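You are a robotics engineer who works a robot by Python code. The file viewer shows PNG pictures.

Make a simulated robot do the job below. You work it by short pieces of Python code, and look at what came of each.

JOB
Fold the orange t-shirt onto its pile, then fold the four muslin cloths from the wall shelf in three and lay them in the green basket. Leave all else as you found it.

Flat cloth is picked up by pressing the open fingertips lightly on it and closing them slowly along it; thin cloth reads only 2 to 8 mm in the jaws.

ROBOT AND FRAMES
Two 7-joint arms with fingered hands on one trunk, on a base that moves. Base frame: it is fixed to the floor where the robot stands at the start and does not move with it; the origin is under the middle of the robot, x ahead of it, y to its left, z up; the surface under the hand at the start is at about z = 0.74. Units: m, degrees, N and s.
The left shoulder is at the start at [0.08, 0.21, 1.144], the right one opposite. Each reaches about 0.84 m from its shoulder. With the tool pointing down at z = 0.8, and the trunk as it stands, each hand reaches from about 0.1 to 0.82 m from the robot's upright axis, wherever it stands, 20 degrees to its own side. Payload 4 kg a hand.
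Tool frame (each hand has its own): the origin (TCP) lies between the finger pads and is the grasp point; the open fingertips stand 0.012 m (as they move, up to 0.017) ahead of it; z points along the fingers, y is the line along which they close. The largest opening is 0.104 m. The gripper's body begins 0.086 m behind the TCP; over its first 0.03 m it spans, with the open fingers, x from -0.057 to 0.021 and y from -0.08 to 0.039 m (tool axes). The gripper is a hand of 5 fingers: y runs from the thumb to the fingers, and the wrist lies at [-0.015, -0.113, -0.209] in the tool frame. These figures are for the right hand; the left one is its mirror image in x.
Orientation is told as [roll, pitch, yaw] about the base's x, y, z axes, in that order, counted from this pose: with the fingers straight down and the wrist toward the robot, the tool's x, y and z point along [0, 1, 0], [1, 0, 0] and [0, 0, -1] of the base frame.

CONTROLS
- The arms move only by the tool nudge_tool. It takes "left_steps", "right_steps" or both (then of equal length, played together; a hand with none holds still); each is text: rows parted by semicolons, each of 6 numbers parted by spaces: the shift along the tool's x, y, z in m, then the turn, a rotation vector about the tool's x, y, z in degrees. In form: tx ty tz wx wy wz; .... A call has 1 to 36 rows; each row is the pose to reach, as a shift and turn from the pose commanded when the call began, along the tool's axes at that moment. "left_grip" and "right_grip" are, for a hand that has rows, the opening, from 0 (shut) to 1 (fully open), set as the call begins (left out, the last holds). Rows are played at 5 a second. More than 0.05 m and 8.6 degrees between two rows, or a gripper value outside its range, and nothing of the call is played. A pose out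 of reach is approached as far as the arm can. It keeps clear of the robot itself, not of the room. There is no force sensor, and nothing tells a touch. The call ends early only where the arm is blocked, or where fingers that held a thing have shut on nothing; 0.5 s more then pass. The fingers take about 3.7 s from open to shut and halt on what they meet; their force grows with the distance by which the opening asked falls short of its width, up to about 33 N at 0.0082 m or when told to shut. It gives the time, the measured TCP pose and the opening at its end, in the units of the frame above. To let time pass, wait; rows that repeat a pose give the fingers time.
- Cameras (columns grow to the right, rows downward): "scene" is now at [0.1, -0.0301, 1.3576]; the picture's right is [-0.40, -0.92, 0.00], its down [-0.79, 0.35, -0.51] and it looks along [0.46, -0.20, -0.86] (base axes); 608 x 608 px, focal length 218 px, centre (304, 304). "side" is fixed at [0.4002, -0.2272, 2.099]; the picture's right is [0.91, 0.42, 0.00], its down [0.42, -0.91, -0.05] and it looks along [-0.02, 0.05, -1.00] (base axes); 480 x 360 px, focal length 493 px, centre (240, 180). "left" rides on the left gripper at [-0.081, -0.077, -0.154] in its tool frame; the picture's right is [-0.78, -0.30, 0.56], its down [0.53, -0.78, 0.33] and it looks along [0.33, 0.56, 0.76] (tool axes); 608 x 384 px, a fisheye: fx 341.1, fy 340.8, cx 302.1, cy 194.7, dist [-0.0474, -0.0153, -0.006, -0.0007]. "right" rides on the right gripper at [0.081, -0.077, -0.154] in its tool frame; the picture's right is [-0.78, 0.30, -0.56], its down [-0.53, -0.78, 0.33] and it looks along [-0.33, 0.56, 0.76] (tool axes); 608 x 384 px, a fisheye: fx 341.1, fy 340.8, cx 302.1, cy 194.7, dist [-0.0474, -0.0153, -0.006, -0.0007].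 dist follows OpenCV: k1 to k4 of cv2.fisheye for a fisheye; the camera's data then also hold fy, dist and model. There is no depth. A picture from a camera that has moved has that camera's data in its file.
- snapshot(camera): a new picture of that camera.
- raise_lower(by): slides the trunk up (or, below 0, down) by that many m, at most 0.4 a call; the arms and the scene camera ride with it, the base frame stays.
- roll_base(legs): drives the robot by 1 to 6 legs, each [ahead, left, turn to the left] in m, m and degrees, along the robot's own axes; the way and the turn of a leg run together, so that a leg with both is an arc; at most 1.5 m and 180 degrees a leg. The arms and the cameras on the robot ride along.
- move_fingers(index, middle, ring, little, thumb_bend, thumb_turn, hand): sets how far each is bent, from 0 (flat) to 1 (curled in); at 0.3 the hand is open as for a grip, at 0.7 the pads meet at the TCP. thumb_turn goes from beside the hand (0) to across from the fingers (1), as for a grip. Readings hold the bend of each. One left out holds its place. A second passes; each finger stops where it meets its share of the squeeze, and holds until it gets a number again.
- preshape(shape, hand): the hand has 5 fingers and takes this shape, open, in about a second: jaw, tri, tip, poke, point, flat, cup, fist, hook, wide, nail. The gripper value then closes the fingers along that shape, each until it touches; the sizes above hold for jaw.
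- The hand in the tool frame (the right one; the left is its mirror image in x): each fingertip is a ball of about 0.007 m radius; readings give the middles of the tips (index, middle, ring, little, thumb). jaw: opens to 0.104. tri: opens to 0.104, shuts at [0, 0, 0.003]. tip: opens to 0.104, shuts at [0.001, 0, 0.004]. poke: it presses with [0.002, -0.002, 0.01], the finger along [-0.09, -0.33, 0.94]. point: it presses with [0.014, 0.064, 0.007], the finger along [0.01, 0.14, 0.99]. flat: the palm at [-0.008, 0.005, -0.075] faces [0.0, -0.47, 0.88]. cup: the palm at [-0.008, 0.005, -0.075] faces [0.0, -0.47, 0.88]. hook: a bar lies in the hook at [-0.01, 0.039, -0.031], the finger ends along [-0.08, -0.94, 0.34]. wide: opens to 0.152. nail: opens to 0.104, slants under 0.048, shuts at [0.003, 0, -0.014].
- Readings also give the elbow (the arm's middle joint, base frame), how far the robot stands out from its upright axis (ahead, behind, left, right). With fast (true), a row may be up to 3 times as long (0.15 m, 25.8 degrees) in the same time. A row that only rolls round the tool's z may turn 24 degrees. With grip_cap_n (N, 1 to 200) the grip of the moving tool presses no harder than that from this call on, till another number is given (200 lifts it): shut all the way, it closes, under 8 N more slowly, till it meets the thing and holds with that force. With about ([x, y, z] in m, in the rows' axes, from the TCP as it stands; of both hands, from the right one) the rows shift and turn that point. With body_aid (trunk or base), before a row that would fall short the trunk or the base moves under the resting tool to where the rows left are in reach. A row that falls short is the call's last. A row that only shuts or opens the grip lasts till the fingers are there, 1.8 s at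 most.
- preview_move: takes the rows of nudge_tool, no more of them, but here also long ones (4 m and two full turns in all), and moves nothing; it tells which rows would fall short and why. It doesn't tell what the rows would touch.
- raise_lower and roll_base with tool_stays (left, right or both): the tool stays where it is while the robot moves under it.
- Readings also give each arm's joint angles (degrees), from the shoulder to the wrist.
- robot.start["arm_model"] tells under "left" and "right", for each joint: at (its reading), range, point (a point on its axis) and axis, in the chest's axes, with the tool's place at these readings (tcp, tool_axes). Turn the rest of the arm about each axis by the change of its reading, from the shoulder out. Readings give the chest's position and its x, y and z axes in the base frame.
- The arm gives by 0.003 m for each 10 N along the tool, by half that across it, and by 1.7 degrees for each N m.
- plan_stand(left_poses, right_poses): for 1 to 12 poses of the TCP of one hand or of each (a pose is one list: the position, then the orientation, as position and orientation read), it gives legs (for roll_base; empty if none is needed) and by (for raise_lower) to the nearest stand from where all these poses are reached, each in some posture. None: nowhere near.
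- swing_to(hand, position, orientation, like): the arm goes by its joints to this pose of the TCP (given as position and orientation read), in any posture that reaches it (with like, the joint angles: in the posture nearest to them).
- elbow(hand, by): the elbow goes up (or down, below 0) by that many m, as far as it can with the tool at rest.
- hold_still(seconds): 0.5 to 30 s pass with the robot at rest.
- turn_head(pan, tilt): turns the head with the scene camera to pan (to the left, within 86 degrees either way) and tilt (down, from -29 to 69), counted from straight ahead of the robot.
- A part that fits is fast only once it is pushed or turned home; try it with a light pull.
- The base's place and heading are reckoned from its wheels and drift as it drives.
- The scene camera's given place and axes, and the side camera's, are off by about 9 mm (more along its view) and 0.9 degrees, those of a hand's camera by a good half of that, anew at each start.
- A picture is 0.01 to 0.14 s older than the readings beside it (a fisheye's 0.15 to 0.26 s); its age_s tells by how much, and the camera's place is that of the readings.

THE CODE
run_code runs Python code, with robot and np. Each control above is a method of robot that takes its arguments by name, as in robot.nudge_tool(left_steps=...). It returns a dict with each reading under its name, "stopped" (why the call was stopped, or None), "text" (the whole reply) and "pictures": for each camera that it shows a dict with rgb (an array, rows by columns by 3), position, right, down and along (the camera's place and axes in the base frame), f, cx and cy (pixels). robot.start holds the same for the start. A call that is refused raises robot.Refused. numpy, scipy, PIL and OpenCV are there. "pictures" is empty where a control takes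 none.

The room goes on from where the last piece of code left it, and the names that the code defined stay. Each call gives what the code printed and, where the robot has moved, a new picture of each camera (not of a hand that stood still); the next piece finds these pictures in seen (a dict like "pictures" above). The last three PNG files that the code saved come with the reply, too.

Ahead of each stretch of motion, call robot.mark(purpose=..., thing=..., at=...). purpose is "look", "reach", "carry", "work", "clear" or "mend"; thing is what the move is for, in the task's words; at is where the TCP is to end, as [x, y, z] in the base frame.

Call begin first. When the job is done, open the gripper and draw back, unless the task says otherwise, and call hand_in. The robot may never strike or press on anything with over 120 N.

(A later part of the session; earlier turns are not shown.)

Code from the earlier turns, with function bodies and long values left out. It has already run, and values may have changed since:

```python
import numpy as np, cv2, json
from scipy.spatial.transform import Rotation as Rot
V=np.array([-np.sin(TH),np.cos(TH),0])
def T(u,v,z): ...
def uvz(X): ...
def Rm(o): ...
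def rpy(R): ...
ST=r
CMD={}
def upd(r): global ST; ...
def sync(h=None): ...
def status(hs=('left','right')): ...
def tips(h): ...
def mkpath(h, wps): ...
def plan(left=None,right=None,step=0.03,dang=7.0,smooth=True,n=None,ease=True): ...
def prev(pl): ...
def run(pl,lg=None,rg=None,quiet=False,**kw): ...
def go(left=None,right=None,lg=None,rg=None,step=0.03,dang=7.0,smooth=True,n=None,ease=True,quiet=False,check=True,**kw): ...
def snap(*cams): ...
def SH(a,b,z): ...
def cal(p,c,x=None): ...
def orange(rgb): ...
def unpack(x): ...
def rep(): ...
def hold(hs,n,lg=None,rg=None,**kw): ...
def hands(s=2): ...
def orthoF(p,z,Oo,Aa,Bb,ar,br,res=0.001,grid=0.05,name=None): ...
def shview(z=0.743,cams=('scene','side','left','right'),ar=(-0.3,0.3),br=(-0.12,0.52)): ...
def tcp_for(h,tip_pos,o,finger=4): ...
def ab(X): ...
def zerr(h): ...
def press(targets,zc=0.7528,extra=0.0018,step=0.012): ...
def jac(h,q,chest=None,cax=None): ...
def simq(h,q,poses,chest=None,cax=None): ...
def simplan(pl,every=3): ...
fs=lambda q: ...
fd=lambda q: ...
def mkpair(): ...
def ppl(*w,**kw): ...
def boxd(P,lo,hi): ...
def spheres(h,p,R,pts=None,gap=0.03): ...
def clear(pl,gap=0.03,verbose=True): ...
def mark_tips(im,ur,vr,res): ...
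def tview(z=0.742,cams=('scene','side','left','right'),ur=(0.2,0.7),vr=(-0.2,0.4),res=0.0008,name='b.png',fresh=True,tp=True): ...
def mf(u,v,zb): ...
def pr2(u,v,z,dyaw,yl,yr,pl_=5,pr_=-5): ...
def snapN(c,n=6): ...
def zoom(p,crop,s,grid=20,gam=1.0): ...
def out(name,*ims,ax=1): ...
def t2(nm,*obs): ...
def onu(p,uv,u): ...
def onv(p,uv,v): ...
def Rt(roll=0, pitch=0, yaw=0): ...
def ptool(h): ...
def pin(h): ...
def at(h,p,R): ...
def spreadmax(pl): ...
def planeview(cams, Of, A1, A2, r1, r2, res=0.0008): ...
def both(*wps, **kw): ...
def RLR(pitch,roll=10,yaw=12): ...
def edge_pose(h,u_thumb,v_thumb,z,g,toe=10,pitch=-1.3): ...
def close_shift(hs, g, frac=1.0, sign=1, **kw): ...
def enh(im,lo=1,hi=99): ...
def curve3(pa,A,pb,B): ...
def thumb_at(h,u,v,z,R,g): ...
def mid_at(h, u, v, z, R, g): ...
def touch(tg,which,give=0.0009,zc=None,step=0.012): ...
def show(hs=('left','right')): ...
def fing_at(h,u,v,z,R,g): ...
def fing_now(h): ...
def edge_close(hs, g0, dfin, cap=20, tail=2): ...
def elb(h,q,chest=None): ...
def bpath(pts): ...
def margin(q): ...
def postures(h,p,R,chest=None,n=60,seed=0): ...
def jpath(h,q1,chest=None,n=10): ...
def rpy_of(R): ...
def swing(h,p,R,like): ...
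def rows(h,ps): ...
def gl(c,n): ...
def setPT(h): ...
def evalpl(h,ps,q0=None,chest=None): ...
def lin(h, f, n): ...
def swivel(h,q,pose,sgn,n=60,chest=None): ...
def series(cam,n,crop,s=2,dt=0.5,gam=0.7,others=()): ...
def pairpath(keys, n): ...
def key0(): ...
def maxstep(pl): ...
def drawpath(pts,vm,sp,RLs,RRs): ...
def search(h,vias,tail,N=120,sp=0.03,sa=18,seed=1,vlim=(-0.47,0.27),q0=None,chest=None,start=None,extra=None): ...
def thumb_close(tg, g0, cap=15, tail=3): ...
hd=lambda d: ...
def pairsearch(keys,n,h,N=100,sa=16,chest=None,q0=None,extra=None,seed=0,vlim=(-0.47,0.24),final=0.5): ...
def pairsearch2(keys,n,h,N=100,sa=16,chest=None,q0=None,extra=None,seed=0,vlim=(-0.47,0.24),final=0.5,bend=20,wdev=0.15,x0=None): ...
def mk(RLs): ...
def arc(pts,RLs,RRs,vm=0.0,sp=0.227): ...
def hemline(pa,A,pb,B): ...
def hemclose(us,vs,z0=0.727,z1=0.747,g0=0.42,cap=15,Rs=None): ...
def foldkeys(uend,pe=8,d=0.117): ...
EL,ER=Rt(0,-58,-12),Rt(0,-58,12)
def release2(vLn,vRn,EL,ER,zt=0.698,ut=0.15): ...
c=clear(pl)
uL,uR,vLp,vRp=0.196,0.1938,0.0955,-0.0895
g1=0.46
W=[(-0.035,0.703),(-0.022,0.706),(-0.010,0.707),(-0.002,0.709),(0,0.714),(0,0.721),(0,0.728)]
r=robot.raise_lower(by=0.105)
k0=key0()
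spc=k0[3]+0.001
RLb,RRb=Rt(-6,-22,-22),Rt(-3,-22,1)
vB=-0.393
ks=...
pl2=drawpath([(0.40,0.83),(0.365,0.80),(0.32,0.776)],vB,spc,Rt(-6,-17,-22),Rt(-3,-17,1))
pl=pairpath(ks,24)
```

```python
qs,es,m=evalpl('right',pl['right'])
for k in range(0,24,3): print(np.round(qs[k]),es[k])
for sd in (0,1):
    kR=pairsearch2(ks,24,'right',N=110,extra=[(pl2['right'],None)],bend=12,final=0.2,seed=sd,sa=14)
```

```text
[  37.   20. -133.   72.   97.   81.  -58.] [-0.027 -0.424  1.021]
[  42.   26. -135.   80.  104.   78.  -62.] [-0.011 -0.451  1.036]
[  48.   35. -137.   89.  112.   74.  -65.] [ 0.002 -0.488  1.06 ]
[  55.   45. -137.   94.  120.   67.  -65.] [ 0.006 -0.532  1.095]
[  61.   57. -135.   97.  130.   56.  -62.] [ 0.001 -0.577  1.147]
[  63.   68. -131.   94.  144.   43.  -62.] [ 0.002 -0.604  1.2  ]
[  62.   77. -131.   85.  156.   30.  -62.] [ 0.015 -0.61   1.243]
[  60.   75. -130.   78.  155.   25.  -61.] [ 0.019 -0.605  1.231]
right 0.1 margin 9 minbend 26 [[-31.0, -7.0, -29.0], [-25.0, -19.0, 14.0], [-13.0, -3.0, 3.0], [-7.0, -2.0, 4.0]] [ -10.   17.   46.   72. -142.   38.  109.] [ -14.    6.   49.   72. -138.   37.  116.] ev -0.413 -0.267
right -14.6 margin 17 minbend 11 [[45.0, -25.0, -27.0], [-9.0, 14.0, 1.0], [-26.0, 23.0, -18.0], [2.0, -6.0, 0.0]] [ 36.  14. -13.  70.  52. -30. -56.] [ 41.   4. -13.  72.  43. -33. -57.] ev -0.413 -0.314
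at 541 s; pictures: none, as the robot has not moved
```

```python
def lowest(h,q,pose,chest=None):
    sw=swivel(h,q,pose,-1,40,chest); z=[elb(h,x,chest)[2] for x in sw]
    i=0
    while i+1<len(z) and z[i+1]<z[i]: i+=1
    return sw[i]
qs,es,m=evalpl('right',pl['right'])
for k in (0,4,6,8):
    ql=lowest('right',qs[k],pl['right'][k])
    q2,e2,m2=evalpl('right',pl['right'][k+1:]+pl2['right'],ql)
    print(k,es[k],'->',np.round(ql),elb('right',ql),'then',round(m2),e2[:,1].min().round(3),np.round(q2[-1]))
for yaw,roll in ((-6,-6),(-4,-10),(0,-10),(-10,-3)):
    kk=[ks[0]]+[k[:5]+(Rt(roll*f,pt,12+(yaw-12)*f),) for k,f,pt in zip(ks[1:],(0.7,1,1,1),(-48,-34,-22,-22))]
    pp=pairpath(kk,24)['right']
    for k in (None,0,6):
        q0=ST['right_joint angles']; rest=pp; e0=0
        if k is not None:
            qs,es,m=evalpl('right',pp); q0=lowest('right',qs[k],pp[k]); rest=pp[k+1:]; e0=es[k][1]
        q2,e2,m2=evalpl('right',rest,q0); print(yaw,roll,k,round(e0,3),round(m2),e2[:,1].min().round(3),np.round(q2[-1]))
```

```text
0 [-0.027 -0.424  1.021] -> [ 116.   10. -181.   72.   67.   60.  -54.] [-0.141 -0.406  1.006] then -33 -0.573 [  87.   39. -111.   72.  183.   12. -141.]
4 [-0.006 -0.463  1.043] -> [ 126.   14. -179.   83.   70.   46.  -62.] [-0.165 -0.416  1.012] then -34 -0.565 [  88.   38. -110.   72.  188.   12. -147.]
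6 [ 0.002 -0.488  1.06 ] -> [ 138.   16. -181.   89.   72.   36.  -66.] [-0.185 -0.409  1.015] then -43 -0.553 [  89.   36. -108.   72.  194.   12. -156.]
8 [ 0.005 -0.515  1.081] -> [ 150.   17. -181.   93.   75.   24.  -72.] [-0.2   -0.395  1.016] then -51 -0.546 [  90.   35. -107.   72.  196.   13. -160.]
-6 -6 None 0 -7 -0.602 [  63.   59. -117.   74.  163.   32.  -87.]
-6 -6 0 -0.421 -54 -0.404 [ 161.  -18. -128.   74.  197.   32. -224.]
-6 -6 6 -0.449 -57 -0.398 [ 164.  -17. -133.   74.  197.   31. -222.]
-4 -10 None 0 -6 -0.598 [  63.   58. -115.   74.  163.   34.  -92.]
-4 -10 0 -0.421 -55 -0.403 [ 162.  -17. -132.   74.  194.   30. -221.]
-4 -10 6 -0.445 -58 -0.396 [ 165.  -16. -136.   74.  193.   29. -219.]
0 -10 None 0 -4 -0.605 [  63.   61. -120.   74.  160.   30.  -86.]
0 -10 0 -0.421 -66 -0.406 [ 157.  -20. -121.   74.  202.   34. -238.]
0 -10 6 -0.455 -63 -0.401 [ 160.  -19. -126.   74.  202.   33. -235.]
-10 -3 None 0 -8 -0.6 [  64.   58. -115.   74.  164.   32.  -86.]
-10 -3 0 -0.421 -55 -0.403 [ 162.  -18. -131.   74.  195.   31. -217.]
-10 -3 6 -0.446 -58 -0.396 [ 165.  -17. -135.   74.  195.   31. -214.]
at 541 s; pictures: none, as the robot has not moved
```

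```python
for um,vmid,pt in ((0.40,-0.10,-48),(0.42,-0.12,-45),(0.42,-0.18,-42),(0.40,-0.05,-50),(0.42,-0.12,-35)):
    kA=[k0,(1,T(um,vmid,0.895),V,spc,Rt(-2,pt,-15),Rt(-1,pt,6))]
    pA=pairpath(kA,12); qs,es,m=evalpl('right',pA['right']); qsL,esL,mL=evalpl('left',pA['left'])
    ql=lowest('right',qs[-1],pA['right'][-1])
    kB=[(0,)+kA[1][1:],(0.75,T(0.402,vB+0.02,0.90),V,spc,RLb,RRb),(1,T(0.402,vB,0.85),V,spc,RLb,RRb)]
    pB=pairpath(kB,16)
    q2,e2,m2=evalpl('right',pB['right']+pl2['right'],ql); q3,e3,m3=evalpl('left',pB['left']+pl2['left'],qsL[-1])
    print(um,vmid,pt,'A',round(m),es[-1],'low',np.round(ql),elb('right',ql),'B',round(m2),e2[:,1].min().round(3),np.round(q2[-1]),'| L',round(mL),round(m3),np.round(q3[-1]))
```

```text
0.4 -0.1 -48 A 15 [ 0.028 -0.47   1.063] low [-25.   5.   2.  73.  69.  18. -67.] [-0.107 -0.34   0.997] B -67 -0.359 [  20.    4.   11.   72.  223.   34. -239.] | L 33 -10 [ -17.   33.  -59.   47.  154.   31. -100.]
0.42 -0.12 -45 A 15 [ 0.038 -0.481  1.076] low [-20.   7.   2.  73.  82.  12. -82.] [-0.094 -0.336  0.998] B -65 -0.389 [  43.    5.  -15.   72.  223.   33. -237.] | L 20 -9 [ -19.   32.  -55.   47.  153.   30. -103.]
0.42 -0.18 -42 A 13 [ 0.041 -0.526  1.113] low [  -8.    5.    1.   77.  157.    4. -158.] [-0.102 -0.341  0.997] B -63 -0.409 [  57.    5.  -31.   72.  223.   32. -235.] | L -6 -13 [104. -47. -83.  47.   5.  -9. -62.]
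0.4 -0.05 -50 A 16 [ 0.027 -0.425  1.043] low [-32.   9.   1.  67.  69.  27. -66.] [-0.088 -0.328  0.998] B -68 -0.355 [  16.    5.   14.   72.  223.   34. -240.] | L 38 -16 [-13.  41. -82.  47. 161.  34. -86.]
0.42 -0.12 -35 A 15 [ 0.048 -0.486  1.087] low [ -18.   10.    0.   78.  144.   19. -142.] [-0.08  -0.333  0.999] B -67 -0.369 [  27.    4.    2.   72.  223.   34. -239.] | L 38 38 [-29.  27. -30.  47. -33. -27.  64.]
at 541 s; pictures: none, as the robot has not moved
```

```python
for um,vmid,ptR,ptL,yR in ((0.42,-0.11,-56,-34,10),(0.41,-0.09,-56,-32,10),(0.42,-0.11,-52,-30,12)):
    kA=[k0,(0.5,T(0.31,vmid/2,0.885),V,spc,Rt(-2,-40,-15),Rt(0,-57,11)),(1,T(um,vmid,0.90),V,spc,Rt(-3,ptL,-17),Rt(0,ptR,yR))]
    pA=pairpath(kA,13); qs,es,m=evalpl('right',pA['right']); qsL,esL,mL=evalpl('left',pA['left'])
    ql=lowest('right',qs[-1],pA['right'][-1])
    kB=[(0,)+kA[-1][1:],(0.5,T(0.405,-0.30,0.908),V,spc,Rt(-5,-27,-20),Rt(0,ptR+8,yR-3)),(0.8,T(0.402,vB+0.012,0.895),V,spc,RLb,Rt(-2,-33,3)),(1,T(0.402,vB,0.85),V,spc,RLb,RRb)]
    pB=pairpath(kB,18)
    q2,e2,m2=evalpl('right',pB['right']+pl2['right'],ql); q3,e3,m3=evalpl('left',pB['left']+pl2['left'],qsL[-1])
    print(um,vmid,'A',round(m),es[-1],'low',np.round(ql),elb('right',ql),'B',round(m2),e2[:,1].min().round(3),np.round(q2[-1]),'minbend',np.abs(np.array(q2)[:,5]).min().round(),'| L',round(mL),round(m3),np.round(q3[-1]),np.abs(np.array(list(qsL)+list(q3))[:,5]).min().round())
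```

```text
0.42 -0.11 A 15 [ 0.05  -0.476  1.081] low [-16.   7.  -0.  66.  17.  21. -16.] [-0.094 -0.338  0.998] B 14 -0.371 [  28.    4.    1.   72. -137.   34.  122.] minbend 17.0 | L 38 38 [-29.  27. -31.  47. -32. -27.  65.] 18.0
0.41 -0.09 A 16 [ 0.044 -0.466  1.071] low [-22.   6.   2.  66.  26.  23. -25.] [-0.098 -0.337  0.998] B 13 -0.363 [  22.    4.    8.   72. -137.   34.  121.] minbend 16.0 | L 38 38 [-27.  28. -33.  47. -32. -27.  66.] 23.0
0.42 -0.11 A 15 [ 0.051 -0.487  1.09 ] low [-15.   7.   1.  69.  10.  14. -10.] [-0.096 -0.339  0.998] B 15 -0.389 [  43.    5.  -15.   72. -137.   33.  123.] minbend 11.0 | L 38 38 [-26.  28. -36.  47. -31. -28.  67.] 23.0
at 541 s; pictures: none, as the robot has not moved
```

```python
um,vmid,ptR,ptL,yR=(0.42,-0.11,-56,-34,10)
kA=[key0(),(0.5,T(0.31,vmid/2,0.885),V,spc,Rt(-2,-40,-15),Rt(0,-57,11)),(1,T(um,vmid,0.90),V,spc,Rt(-3,ptL,-17),Rt(0,ptR,yR))]
pA=pairpath(kA,13); prev(pA); c=clear(pA)
if c>0.02:
  r=run(pA)
  ql=lowest('right',ST['right_joint angles'],CMD['right']); dz=elb('right',ql)[2]-uvz(ST['right_elbow'])[2]; print(dz)
  r=robot.elbow(hand='right',by=float(dz-0.002)); upd(r); status(('right',))
  kB=[key0(),(0.5,T(0.405,-0.30,0.908),V,spc,Rt(-5,-27,-20),Rt(0,ptR+8,yR-3)),(0.8,T(0.402,vB+0.012,0.895),V,spc,RLb,Rt(-2,-33,3)),(1,T(0.402,vB,0.85),V,spc,RLb,RRb)]
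  pB=pairpath(kB,18); prev(pB); clear(pB)
  for h in ('left','right'):
    qs,es,m=evalpl(h,pB[h]+pl2[h]); print(h,round(m),np.round(qs[-1]),es[-1],es[:,1].min(),es[:,1].max())
hands()
```

```text
preview 13 rows: every row is in reach
left end q [ 42.  16. -56.  79.  35. -18. -21.] joint margin 38 (j1,row 0)
right end q [  35.   42. -114.   65.  106.   56.  -45.] joint margin 15 (j3,row 0)
{'self': (0.045, 'cam', 'cam', 0)}
t 544.3 stopped None chest z 1.2972
left pos [ 0.411 -0.089  0.905] err mm [-0.  -0.4  0.7] rpy [-3.2, -34.0, -26.2] gap 0.0 elbow uvz [-0.07   0.129  1.004] q [40.5, 14.4, -52.6, 79.6, 35.5, -19.0, -22.8]
right pos [ 0.377 -0.27   0.904] err mm [-0.5 -0.4  0.1] rpy [-0.1, -55.8, 0.3] gap 0.0 elbow uvz [ 0.048 -0.479  1.08 ] q [35.4, 42.1, -114.0, 66.7, 105.9, 55.8, -46.2]
-0.0829758166065766
t 546.3 stopped None chest z 1.298
right pos [ 0.377 -0.269  0.904] err mm [-0.1  0.3  0.1] rpy [-0.2, -55.7, 0.4] gap 0.0 elbow uvz [-0.08  -0.38   1.001] q [30.3, 10.4, -58.2, 66.5, 45.2, 24.9, -34.1]
preview 18 rows: every row is in reach
left end q [-24.  36. -30.  46. -21. -26.  52.] joint margin 44 (j4,row 17)
right end q [ 73.  39. -90.  72.  22. -18.  18.] joint margin 22 (j1,row 9)
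{'Rwall': (0.004, 'right', 'elbow', 15), 'self': (0.034, 'cam', 'cam', 17)}
left 38 [-29.  27. -30.  47. -33. -27.  65.] [0.003 0.027 1.023] 0.011980874411242173 0.12636696228840008
right 16 [  91.   34. -106.   72.   21.  -13.   13.] [-0.131 -0.513  1.052] -0.5355780696859102 -0.38107386714860425
at 547 s; pictures: scene, right, left, side, a.png
```

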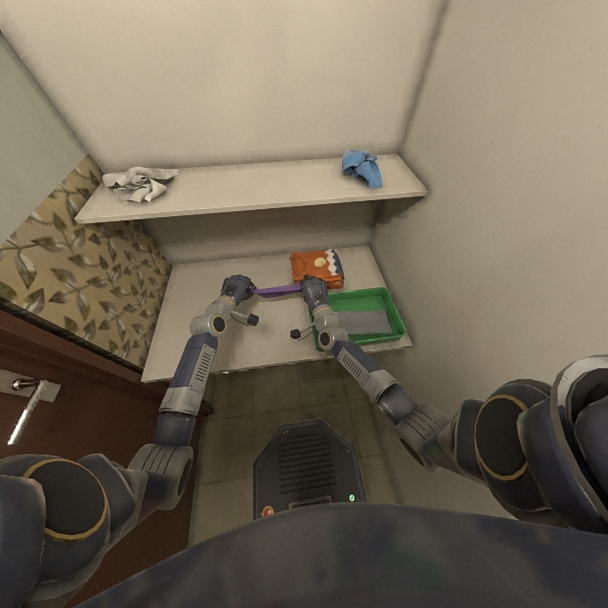

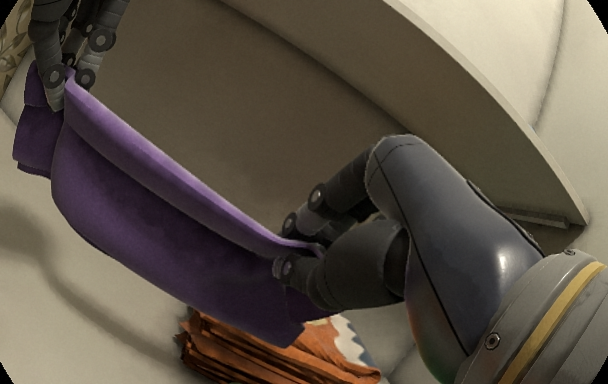

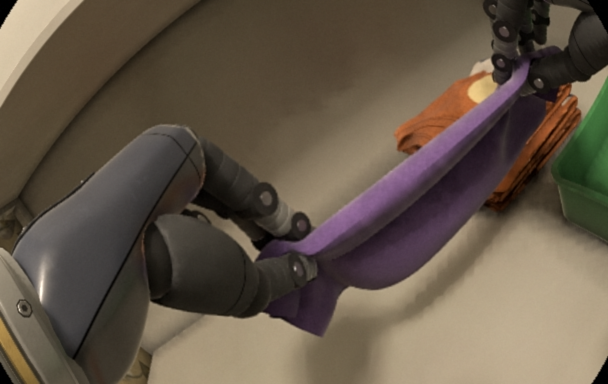

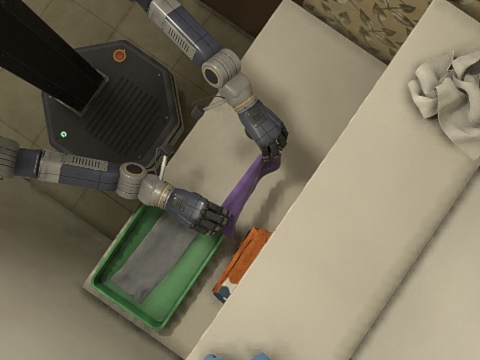

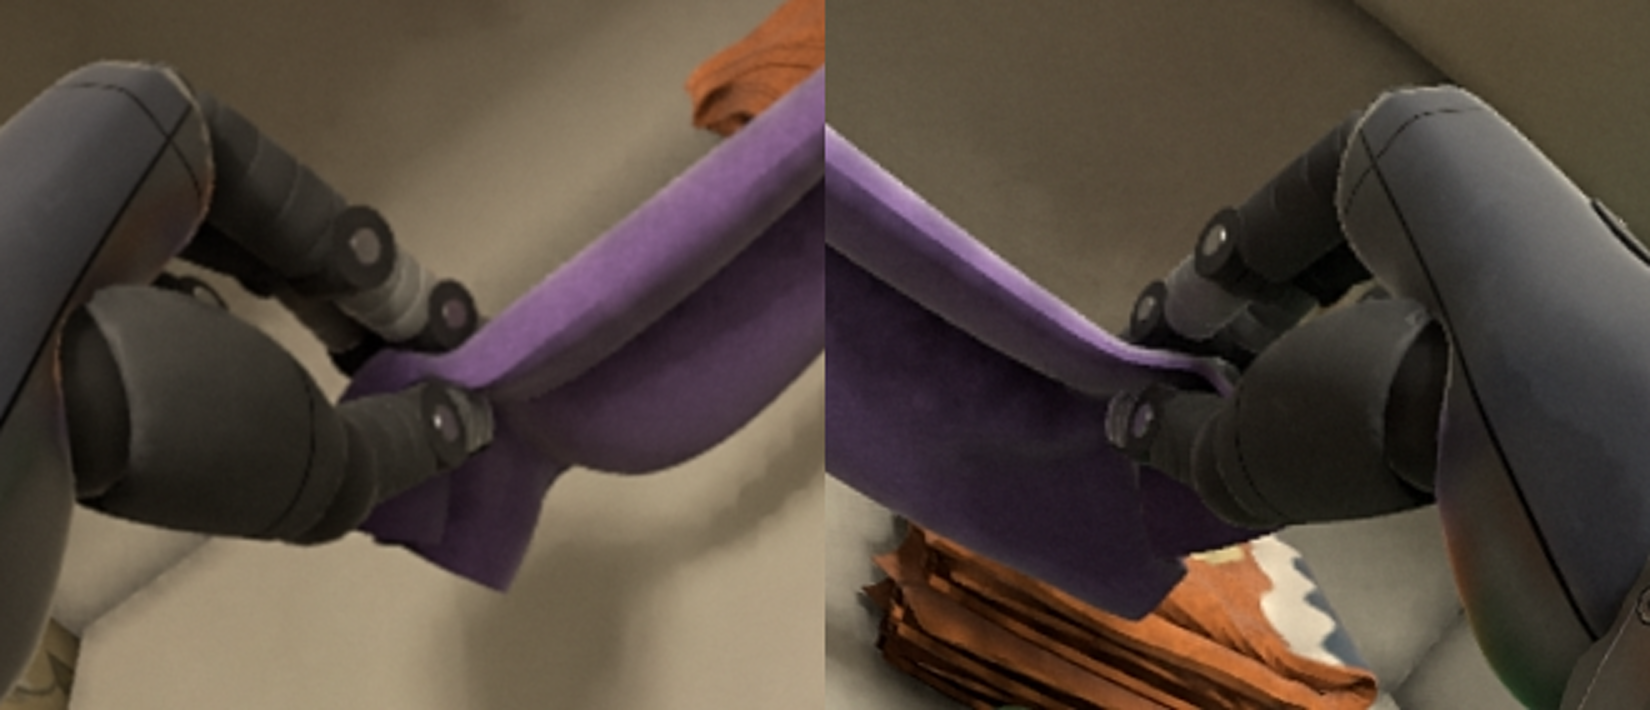

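```python
import inspect
status()
print(kB); print(pl2)
```

```text
t 546.3 stopped None chest z 1.298
left pos [ 0.412 -0.088  0.904] err mm [ 0.3  0.2 -0.2] rpy [-3.2, -33.9, -26.3] gap 0.0 elbow uvz [-0.07   0.129  1.004] q [40.5, 14.4, -52.6, 79.3, 35.6, -18.8, -23.0]
right pos [ 0.377 -0.269  0.904] err mm [-0.1  0.3  0.1] rpy [-0.2, -55.7, 0.4] gap 0.0 elbow uvz [-0.08  -0.38   1.001] q [30.3, 10.4, -58.2, 66.5, 45.2, 24.9, -34.1]
[(0, array([ 0.395, -0.179,  0.9  ]), array([0.031, 0.181, 0.   ]), np.float64(0.1834052216803428), array([[ 0.475,  0.741,  0.475],
       [ 0.879, -0.373, -0.298],
       [-0.043,  0.559, -0.828]]), array([[-0.005,  0.559,  0.829],
       [ 1.   ,  0.003,  0.004],
       [ 0.   ,  0.829, -0.559]])), (0.5, array([ 0.349, -0.364,  0.908]), array([0.168, 0.986, 0.   ]), np.float64(0.18340522168034276), array([[ 0.528,  0.774,  0.35 ],
       [ 0.846, -0.441, -0.3  ],
       [-0.078,  0.454, -0.888]]), array([[ 0.047,  0.668,  0.742],
       [ 0.999, -0.032, -0.035],
       [-0.   ,  0.743, -0.669]])), (0.8, array([ 0.332, -0.443,  0.895]), array([0.168, 0.986, 0.   ]), np.float64(0.18340522168034276), array([[ 0.556,  0.789,  0.262],
       [ 0.826, -0.487, -0.285],
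       [-0.097,  0.375, -0.922]]), array([[ 0.135,  0.833,  0.537],
       [ 0.99 , -0.098, -0.098],
       [-0.029,  0.545, -0.838]])), (1, array([ 0.33 , -0.455,  0.85 ]), array([0.168, 0.986, 0.   ]), np.float64(0.18340522168034276), array([[ 0.556,  0.789,  0.262],
       [ 0.826, -0.487, -0.285],
       [-0.097,  0.375, -0.922]]), array([[ 0.17 ,  0.917,  0.362],
       [ 0.984, -0.14 , -0.108],
       [-0.049,  0.375, -0.926]]))]
{'left': [(array([ 0.345, -0.365,  0.834]), array([[ 0.549,  0.814,  0.192],
       [ 0.83 , -0.503, -0.242],
       [-0.1  ,  0.292, -0.951]])), (array([ 0.311, -0.359,  0.804]), array([[ 0.549,  0.814,  0.192],
       [ 0.83 , -0.503, -0.242],
       [-0.1  ,  0.292, -0.951]])), (array([ 0.266, -0.351,  0.78 ]), array([[ 0.549,  0.814,  0.192],
       [ 0.83 , -0.503, -0.242],
       [-0.1  ,  0.292, -0.951]]))], 'right': [(array([ 0.313, -0.544,  0.835]), array([[ 0.166,  0.945,  0.281],
       [ 0.985, -0.145, -0.096],
       [-0.05 ,  0.292, -0.955]])), (array([ 0.278, -0.539,  0.805]), array([[ 0.166,  0.945,  0.281],
       [ 0.985, -0.145, -0.096],
       [-0.05 ,  0.292, -0.955]])), (array([ 0.234, -0.531,  0.781]), array([[ 0.166,  0.945,  0.281],
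       [ 0.985, -0.145, -0.096],
       [-0.05 ,  0.292, -0.955]]))]}
at 547 s; pictures: none, as the robot has not moved
```

```python
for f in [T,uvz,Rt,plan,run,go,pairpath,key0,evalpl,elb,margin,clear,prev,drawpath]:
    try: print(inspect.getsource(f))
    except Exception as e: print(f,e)
s,sd,L,R=snap('scene','side','left','right')
out('a.png',zoom(s,(100,150,508,558),2),zoom(sd,(80,60,400,340),3))
out('b.png',zoom(L,(0,0,608,384),1.5,grid=50),zoom(R,(0,0,608,384),1.5,grid=50))
```

```text
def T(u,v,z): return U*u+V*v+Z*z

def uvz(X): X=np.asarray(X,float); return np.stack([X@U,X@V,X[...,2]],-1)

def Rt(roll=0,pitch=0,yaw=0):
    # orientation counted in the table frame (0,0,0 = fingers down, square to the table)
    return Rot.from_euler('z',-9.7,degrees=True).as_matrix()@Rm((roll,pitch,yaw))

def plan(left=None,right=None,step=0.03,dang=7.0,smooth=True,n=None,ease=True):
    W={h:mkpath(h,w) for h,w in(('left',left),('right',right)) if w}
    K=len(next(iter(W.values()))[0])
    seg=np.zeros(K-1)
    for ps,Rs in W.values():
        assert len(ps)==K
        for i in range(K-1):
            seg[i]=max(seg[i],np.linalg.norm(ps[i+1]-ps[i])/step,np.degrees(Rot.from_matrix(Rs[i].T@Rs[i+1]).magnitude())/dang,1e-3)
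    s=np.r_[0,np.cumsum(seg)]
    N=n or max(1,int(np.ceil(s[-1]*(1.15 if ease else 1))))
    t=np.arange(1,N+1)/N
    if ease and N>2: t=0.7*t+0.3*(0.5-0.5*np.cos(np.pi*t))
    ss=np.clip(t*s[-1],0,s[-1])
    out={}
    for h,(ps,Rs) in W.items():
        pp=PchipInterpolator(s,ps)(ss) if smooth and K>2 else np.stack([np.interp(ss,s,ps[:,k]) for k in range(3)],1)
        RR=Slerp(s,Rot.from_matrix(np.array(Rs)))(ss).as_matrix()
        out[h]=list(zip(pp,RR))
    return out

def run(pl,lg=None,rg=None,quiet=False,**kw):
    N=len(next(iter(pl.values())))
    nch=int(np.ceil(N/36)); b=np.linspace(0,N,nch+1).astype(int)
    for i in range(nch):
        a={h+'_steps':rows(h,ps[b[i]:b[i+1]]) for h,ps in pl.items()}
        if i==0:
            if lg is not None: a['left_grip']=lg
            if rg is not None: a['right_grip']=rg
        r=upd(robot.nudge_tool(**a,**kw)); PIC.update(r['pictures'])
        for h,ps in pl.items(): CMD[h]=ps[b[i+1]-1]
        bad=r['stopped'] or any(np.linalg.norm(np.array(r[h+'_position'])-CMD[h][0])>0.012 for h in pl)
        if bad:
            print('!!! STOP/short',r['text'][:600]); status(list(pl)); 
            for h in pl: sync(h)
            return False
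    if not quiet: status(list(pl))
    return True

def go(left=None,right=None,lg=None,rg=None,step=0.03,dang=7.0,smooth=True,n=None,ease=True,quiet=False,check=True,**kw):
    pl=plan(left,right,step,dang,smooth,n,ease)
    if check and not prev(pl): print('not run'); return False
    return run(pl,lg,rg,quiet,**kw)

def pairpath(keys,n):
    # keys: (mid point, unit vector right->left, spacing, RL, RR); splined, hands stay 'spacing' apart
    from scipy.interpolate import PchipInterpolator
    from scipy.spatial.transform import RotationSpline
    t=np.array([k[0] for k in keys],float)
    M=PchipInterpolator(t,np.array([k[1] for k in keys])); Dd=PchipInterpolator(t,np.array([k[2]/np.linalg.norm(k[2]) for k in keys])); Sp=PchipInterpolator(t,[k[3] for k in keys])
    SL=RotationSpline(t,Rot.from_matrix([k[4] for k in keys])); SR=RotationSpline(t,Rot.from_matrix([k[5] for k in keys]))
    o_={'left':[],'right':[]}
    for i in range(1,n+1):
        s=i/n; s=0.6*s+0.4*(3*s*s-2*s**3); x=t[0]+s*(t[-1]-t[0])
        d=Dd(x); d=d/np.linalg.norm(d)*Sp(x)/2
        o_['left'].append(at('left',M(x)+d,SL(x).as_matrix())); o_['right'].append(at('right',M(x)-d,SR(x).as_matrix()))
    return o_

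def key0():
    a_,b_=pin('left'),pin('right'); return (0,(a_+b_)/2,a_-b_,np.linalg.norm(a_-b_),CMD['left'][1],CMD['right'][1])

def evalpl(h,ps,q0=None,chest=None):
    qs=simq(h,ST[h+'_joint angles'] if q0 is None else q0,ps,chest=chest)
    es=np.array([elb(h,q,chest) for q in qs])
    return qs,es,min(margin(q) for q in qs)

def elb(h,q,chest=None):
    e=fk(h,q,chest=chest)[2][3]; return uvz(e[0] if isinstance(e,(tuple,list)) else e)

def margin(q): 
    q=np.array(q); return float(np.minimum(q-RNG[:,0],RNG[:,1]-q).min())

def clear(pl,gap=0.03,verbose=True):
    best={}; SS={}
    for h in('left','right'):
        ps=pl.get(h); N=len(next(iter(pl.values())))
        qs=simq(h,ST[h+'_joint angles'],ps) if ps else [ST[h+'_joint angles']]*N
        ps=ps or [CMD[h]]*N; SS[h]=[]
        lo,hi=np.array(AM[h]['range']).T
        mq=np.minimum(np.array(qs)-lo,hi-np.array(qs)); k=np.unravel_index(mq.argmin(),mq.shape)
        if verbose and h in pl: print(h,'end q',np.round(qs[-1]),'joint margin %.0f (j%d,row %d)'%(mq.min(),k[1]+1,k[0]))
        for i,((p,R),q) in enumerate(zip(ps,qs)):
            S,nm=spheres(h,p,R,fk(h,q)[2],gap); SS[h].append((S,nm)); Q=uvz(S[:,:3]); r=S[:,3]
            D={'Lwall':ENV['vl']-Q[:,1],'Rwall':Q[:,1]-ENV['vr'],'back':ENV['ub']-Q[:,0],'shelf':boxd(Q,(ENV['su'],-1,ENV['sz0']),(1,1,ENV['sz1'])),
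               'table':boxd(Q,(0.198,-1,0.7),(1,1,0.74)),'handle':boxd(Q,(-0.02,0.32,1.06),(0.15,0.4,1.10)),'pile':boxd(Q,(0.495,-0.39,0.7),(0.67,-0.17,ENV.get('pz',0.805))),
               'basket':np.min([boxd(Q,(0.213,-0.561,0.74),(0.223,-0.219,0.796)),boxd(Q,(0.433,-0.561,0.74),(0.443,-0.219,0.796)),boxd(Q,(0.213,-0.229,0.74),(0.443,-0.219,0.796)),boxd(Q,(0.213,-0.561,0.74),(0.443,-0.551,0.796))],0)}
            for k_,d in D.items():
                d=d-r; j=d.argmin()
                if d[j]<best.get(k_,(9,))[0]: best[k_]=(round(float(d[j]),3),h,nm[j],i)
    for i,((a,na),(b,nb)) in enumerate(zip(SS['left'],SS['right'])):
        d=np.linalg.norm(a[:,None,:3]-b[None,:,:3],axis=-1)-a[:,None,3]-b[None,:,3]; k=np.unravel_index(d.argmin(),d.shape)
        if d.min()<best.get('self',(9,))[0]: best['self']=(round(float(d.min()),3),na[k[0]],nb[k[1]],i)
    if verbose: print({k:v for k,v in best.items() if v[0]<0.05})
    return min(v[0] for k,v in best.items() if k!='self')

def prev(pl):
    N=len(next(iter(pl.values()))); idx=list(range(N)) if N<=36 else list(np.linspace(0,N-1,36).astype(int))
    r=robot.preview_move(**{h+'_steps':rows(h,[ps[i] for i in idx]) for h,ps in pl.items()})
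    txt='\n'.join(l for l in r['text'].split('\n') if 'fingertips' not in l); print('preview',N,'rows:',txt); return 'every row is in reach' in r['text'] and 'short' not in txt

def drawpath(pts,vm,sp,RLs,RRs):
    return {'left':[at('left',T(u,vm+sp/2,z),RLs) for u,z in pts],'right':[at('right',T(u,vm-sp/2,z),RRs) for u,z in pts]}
at 547 s; pictures: a.png, b.png
```

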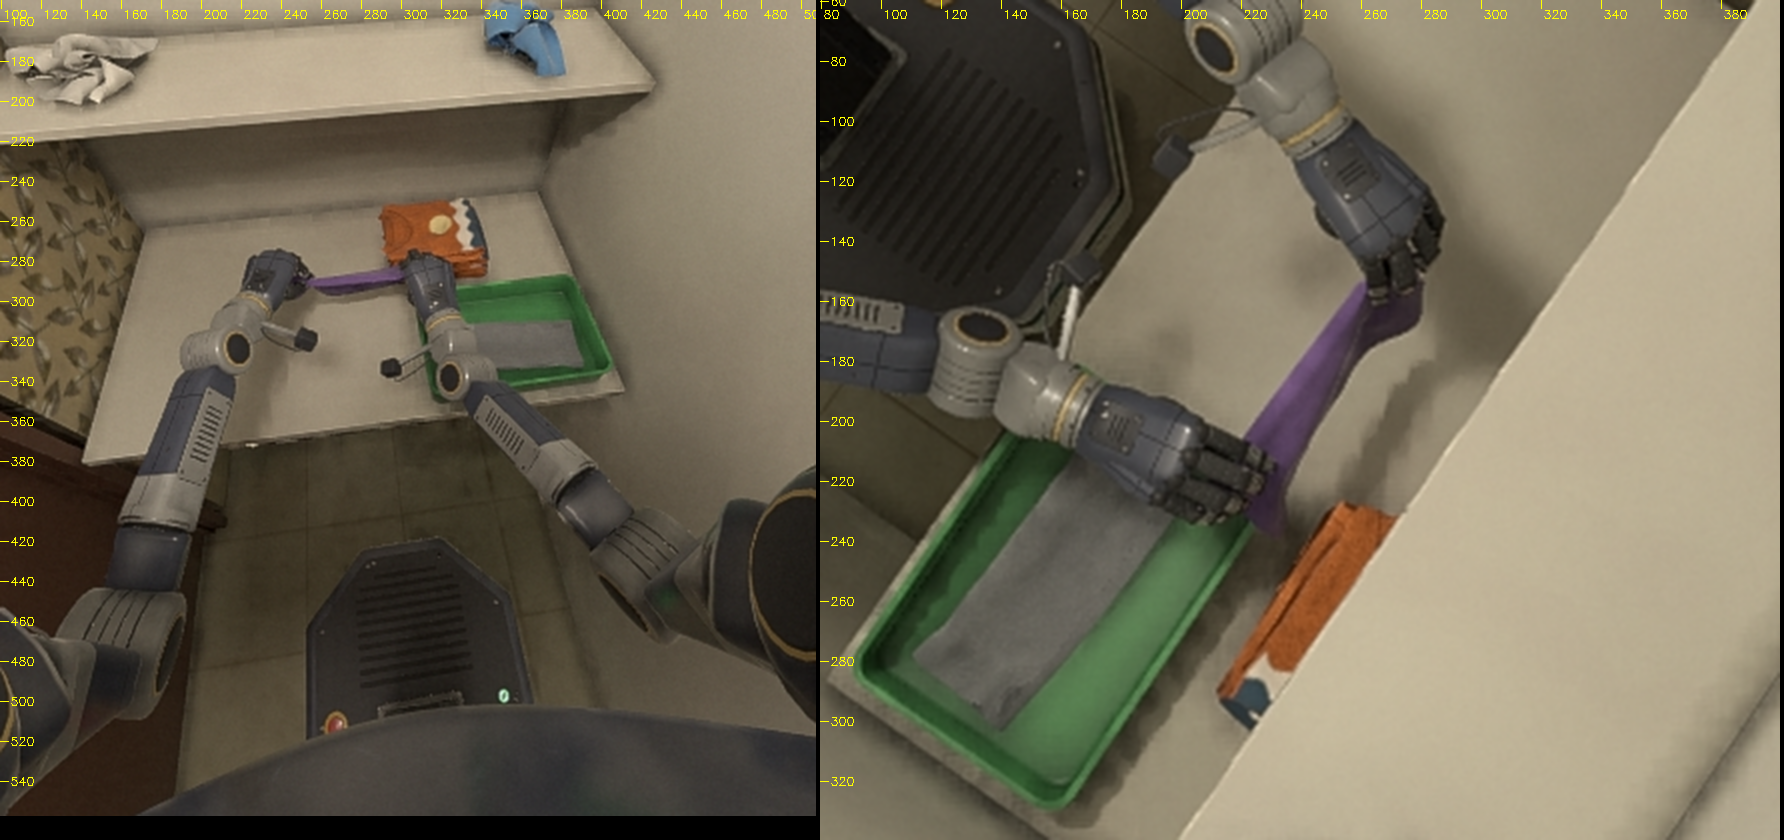

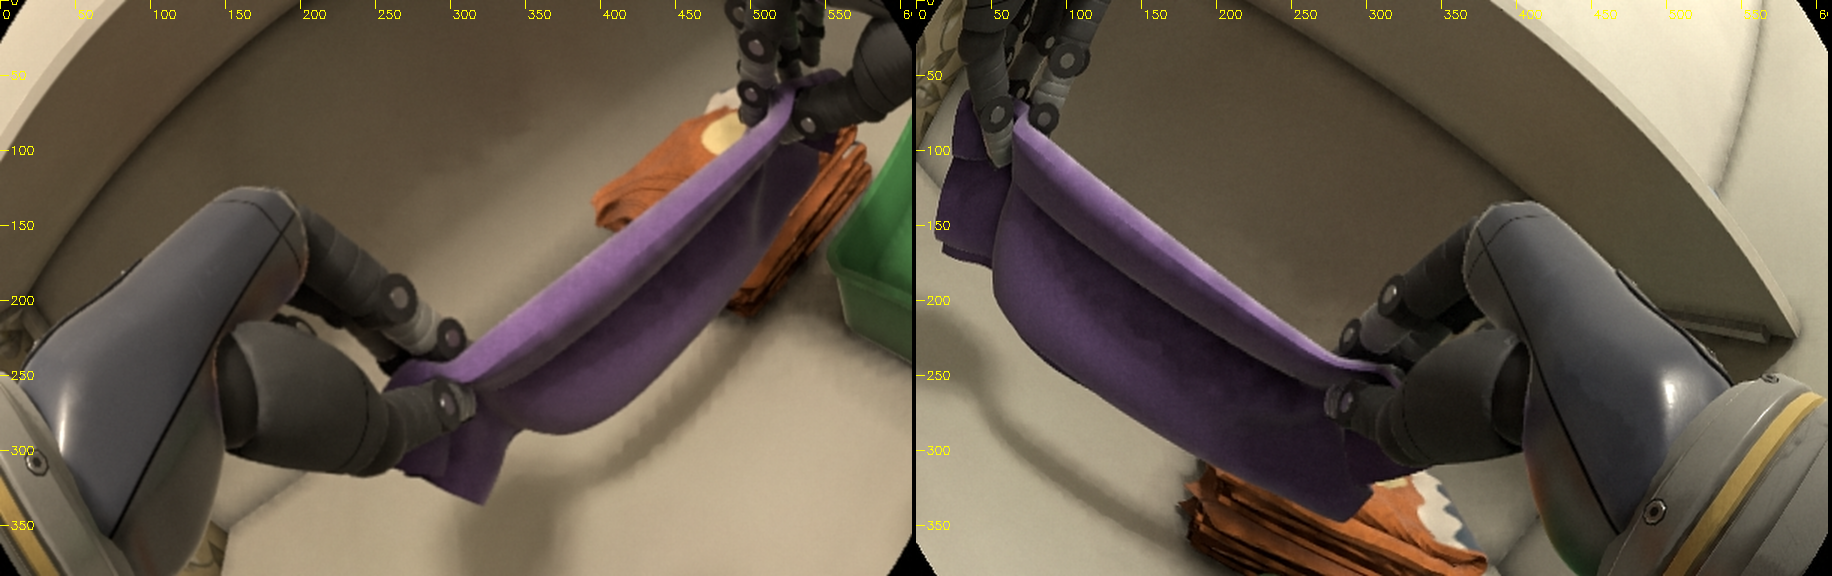

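```python
def rpyT(R):
    R0=Rot.from_euler('z',9.7,degrees=True).as_matrix()@R
    B=Rm((0,0,0))
    return Rot.from_matrix(R0@B.T).as_euler('xyz',degrees=True).round(1)
print(rpyT(Rt(-3,-22,1)))
k0=key0()
RLl=Rt(-6,-17,-22); RRl=Rt(-3,-17,1)
res=[]
for seed in range(3):
    kk=pairsearch2([k0]+list(kB[1:]),16,'right',N=200,sa=12,seed=seed,vlim=(-0.47,0.24),final=0.4,bend=12,wdev=0.2)
    print([rpyT(k[5]).tolist() for k in kk]); res.append(kk)
```

```text
[ -3. -22.   1.]
right 6.0 margin 62 minbend 6 [[-3.0, 31.0, 5.0], [-5.0, 5.0, 3.0], [-17.0, -2.0, -3.0]] [ 32.  10. -18.  74.   8. -17. -27.] [ 32.  10. -18.  74.   8. -17. -27.] ev -0.397 -0.361
[[0.0, -56.0, 10.0], [-3.2, -16.9, 13.5], [-8.6, -27.9, 9.3], [-21.8, -26.1, 5.9]]
right 8.3 margin 55 minbend 9 [[-9.0, 32.0, -7.0], [-3.0, 21.0, 3.0], [-20.0, -8.0, 11.0]] [ -13.   14.   50.   70.   59.  -35. -103.] [ -13.   14.   50.   70.   59.  -35. -103.] ev -0.375 -0.276
[[0.0, -56.0, 10.0], [-12.0, -16.3, 6.8], [-7.1, -12.7, 8.5], [-25.1, -29.2, 22.0]]
right 7.1 margin 61 minbend 7 [[-6.0, 28.0, 4.0], [-6.0, -9.0, 11.0], [-5.0, -3.0, 7.0]] [ 38.  15. -16.  70.  49. -33. -61.] [ 38.  15. -16.  70.  49. -33. -61.] ev -0.384 -0.355
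[[0.0, -56.0, 10.0], [-6.8, -20.1, 15.3], [-9.3, -41.5, 18.4], [-7.7, -25.0, 9.6]]
at 547 s; pictures: none, as the robot has not moved
```

```python
def mk(r1,r2,r3):
    ks=[key0()]
    for k,r in zip(kB[1:],(r1,r2,r3)):
        k=list(k); k[5]=Rt(*r); ks.append(tuple(k))
    return ks
rs=np.random.RandomState(0)
for cand in [((-3,-18,13),(-5,-22,9),(-5,-22,6)),((-6,-20,15),(-7,-24,10),(-6,-22,6)),((-3,-20,10),(-4,-22,6),(-4,-22,3)),((-8,-20,10),(-8,-22,6),(-6,-22,3)),((0,-20,18),(-3,-22,12),(-4,-22,6)),((-10,-20,14),(-8,-22,9),(-6,-22,5))]:
    pp=pairpath(mk(*cand),16)
    RRl=Rt(cand[2][0],-17,cand[2][2])
    ex=drawpath([(0.40,0.835),(0.365,0.803),(0.32,0.778)],vB,spc,RLl,RRl)['right']
    o=[]
    for j in range(4):
        q0=np.array(ST['right_joint angles'])
        ps=[(p,Rot.from_rotvec(np.radians(rs.randn(3)*0.7*(j>0))).as_matrix()@R) for p,R in pp['right']]
        qs,es,m=evalpl('right',ps+ex,q0)
        o.append((es[:,1].min().round(3),round(m),np.abs(np.array(qs)[:,5]).min().round(0)))
        if j==0: qe=np.round(qs[-1]); e=es[-1].round(2); q0s=np.round(qs)
    print(cand,o,qe,e,maxstep(pp))
print(q0s)
```

```text
((-3, -18, 13), (-5, -22, 9), (-5, -22, 6)) [(np.float64(-0.411), 50, np.float64(4.0)), (np.float64(-0.408), 52, np.float64(5.0)), (np.float64(-0.386), 62, np.float64(5.0)), (np.float64(-0.417), 46, np.float64(6.0))] [ 57.   6. -30.  72.  47. -35. -63.] [-0.11 -0.36  1.  ] [(np.float64(0.026), np.float64(1.7)), (np.float64(0.026), np.float64(6.1))]
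((-6, -20, 15), (-7, -24, 10), (-6, -22, 6)) [(np.float64(-0.419), 43, np.float64(3.0)), (np.float64(-0.399), 57, np.float64(5.0)), (np.float64(-0.393), 61, np.float64(5.0)), (np.float64(-0.411), 49, np.float64(1.0))] [ 64.   6. -38.  72.  46. -33. -61.] [-0.11 -0.36  1.  ] [(np.float64(0.026), np.float64(1.7)), (np.float64(0.026), np.float64(5.9))]
((-3, -20, 10), (-4, -22, 6), (-4, -22, 3)) [(np.float64(-0.388), 61, np.float64(3.0)), (np.float64(-0.382), 61, np.float64(3.0)), (np.float64(-0.377), 61, np.float64(4.0)), (np.float64(-0.372), 61, np.float64(2.0))] [ 42.   5. -13.  73.  44. -34. -60.] [-0.11 -0.35  1.  ] [(np.float64(0.026), np.float64(1.7)), (np.float64(0.026), np.float64(5.7))]
((-8, -20, 10), (-8, -22, 6), (-6, -22, 3)) [(np.float64(-0.377), 60, np.float64(3.0)), (np.float64(-0.378), 60, np.float64(3.0)), (np.float64(-0.381), 60, np.float64(3.0)), (np.float64(-0.377), 60, np.float64(4.0))] [ 13.   4.  17.  73.  41. -33. -61.] [-0.11 -0.34  1.  ] [(np.float64(0.026), np.float64(1.7)), (np.float64(0.026), np.float64(5.8))]
((0, -20, 18), (-3, -22, 12), (-4, -22, 6)) [(np.float64(-0.537), 14, np.float64(2.0)), (np.float64(-0.54), 14, np.float64(1.0)), (np.float64(-0.538), 14, np.float64(1.0)), (np.float64(-0.532), 13, np.float64(2.0))] [ 93.  27. -96.  72.  51. -19. -32.] [-0.14 -0.48  1.03] [(np.float64(0.026), np.float64(1.7)), (np.float64(0.026), np.float64(5.9))]
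((-10, -20, 14), (-8, -22, 9), (-6, -22, 5)) [(np.float64(-0.377), 61, np.float64(3.0)), (np.float64(-0.377), 60, np.float64(1.0)), (np.float64(-0.375), 60, np.float64(3.0)), (np.float64(-0.381), 61, np.float64(4.0))] [ 28.   4.   1.  73.  44. -35. -63.] [-0.11 -0.34  1.  ] [(np.float64(0.026), np.float64(1.7)), (np.float64(0.026), np.float64(5.8))]
[[ 36.   9. -58.  70.  42.  18. -34.]
 [ 40.   7. -56.  75.  41.   9. -37.]
 [ 25.   5. -34.  79.  36.  -3. -37.]
 [  8.   5. -11.  83.  28. -14. -33.]
 [  9.   6.  -8.  85.  23. -24. -31.]
 [ 11.   9.  -7.  86.  21. -33. -31.]
 [ 13.  11.  -5.  86.  20. -40. -32.]
 [ 15.  13.  -4.  86.  20. -44. -33.]
 [ 18.  15.  -3.  85.  22. -46. -37.]
 [ 20.  15.  -2.  83.  26. -46. -41.]
 [ 22.  15.  -1.  82.  30. -45. -45.]
 [ 24.  15.  -0.  80.  32. -43. -47.]
 [ 24.  15.   0.  79.  34. -42. -48.]
 [ 24.  15.   0.  76.  35. -40. -49.]
 [ 24.  15.   0.  74.  36. -38. -50.]
 [ 24.  15.   0.  72.  37. -36. -51.]
 [ 23.  17.   0.  69.  31. -38. -46.]
 [ 25.  11.   0.  70.  37. -36. -54.]
 [ 28.   4.   1.  73.  44. -35. -63.]]
at 547 s; pictures: none, as the robot has not moved
```

```python
kB2=mk((-8,-20,10),(-8,-22,6),(-6,-22,3))
pB=pairpath(kB2,18)
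clear(pB); print(prev(pB))
robot.mark(purpose='carry',thing='purple muslin cloth',at=[round(float(x),3) for x in T(0.32,vB,0.778)])
ok=run({h:pB[h][:8] for h in pB})
rest={h:pB[h][8:] for h in pB}
qs,es,m=evalpl('right',rest['right']); print(es[:,1].min(),m)
if ok and es[:,1].min()>-0.45 and m>15:
    run(rest)
    hands(); tview(z=0.75,cams=('scene','side'),ur=(0.15,0.6),vr=(-0.6,-0.15),res=0.0006)
```

```text
left end q [-24.  36. -30.  46. -21. -26.  52.] joint margin 44 (j4,row 17)
right end q [-11.  19.  48.  72.  31. -40. -62.] joint margin 60 (j4,row 6)
{'self': (0.031, 'cam', 'cam', 16)}
preview 18 rows: every row is in reach
True
t 549.3 stopped None chest z 1.2981
left pos [ 0.37  -0.254  0.912] err mm [ 0.2 -1.6 -0.5] rpy [-4.6, -28.1, -29.1] gap 0.0 elbow uvz [-0.014  0.083  1.012] q [-3.0, 21.1, -32.9, 74.1, -10.6, -28.8, 28.6]
right pos [ 0.337 -0.434  0.912] err mm [-1.  -1.3 -0. ] rpy [-7.3, -22.4, 0.9] gap 0.0 elbow uvz [-0.073 -0.355  1.   ] q [14.5, 11.1, -7.3, 87.5, 16.7, -40.1, -25.3]
-0.36868954310022084 60.62485469867276
t 552.0 stopped None chest z 1.2979
left pos [ 0.346 -0.367  0.855] err mm [-0.7 -2.   0.1] rpy [-6.1, -22.0, -31.6] gap 0.0 elbow uvz [0.044 0.021 1.044] q [-23.7, 35.7, -31.0, 46.6, -21.5, -26.1, 52.7]
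right pos [ 0.313 -0.546  0.855] err mm [-1.2 -1.8  0.1] rpy [-6.1, -22.1, -6.6] gap 0.0 elbow uvz [-0.062 -0.368  1.002] q [25.6, 14.1, -2.4, 73.1, 34.1, -34.1, -46.3]
at 552 s; pictures: scene, right, left, side, a.png, b.png
```

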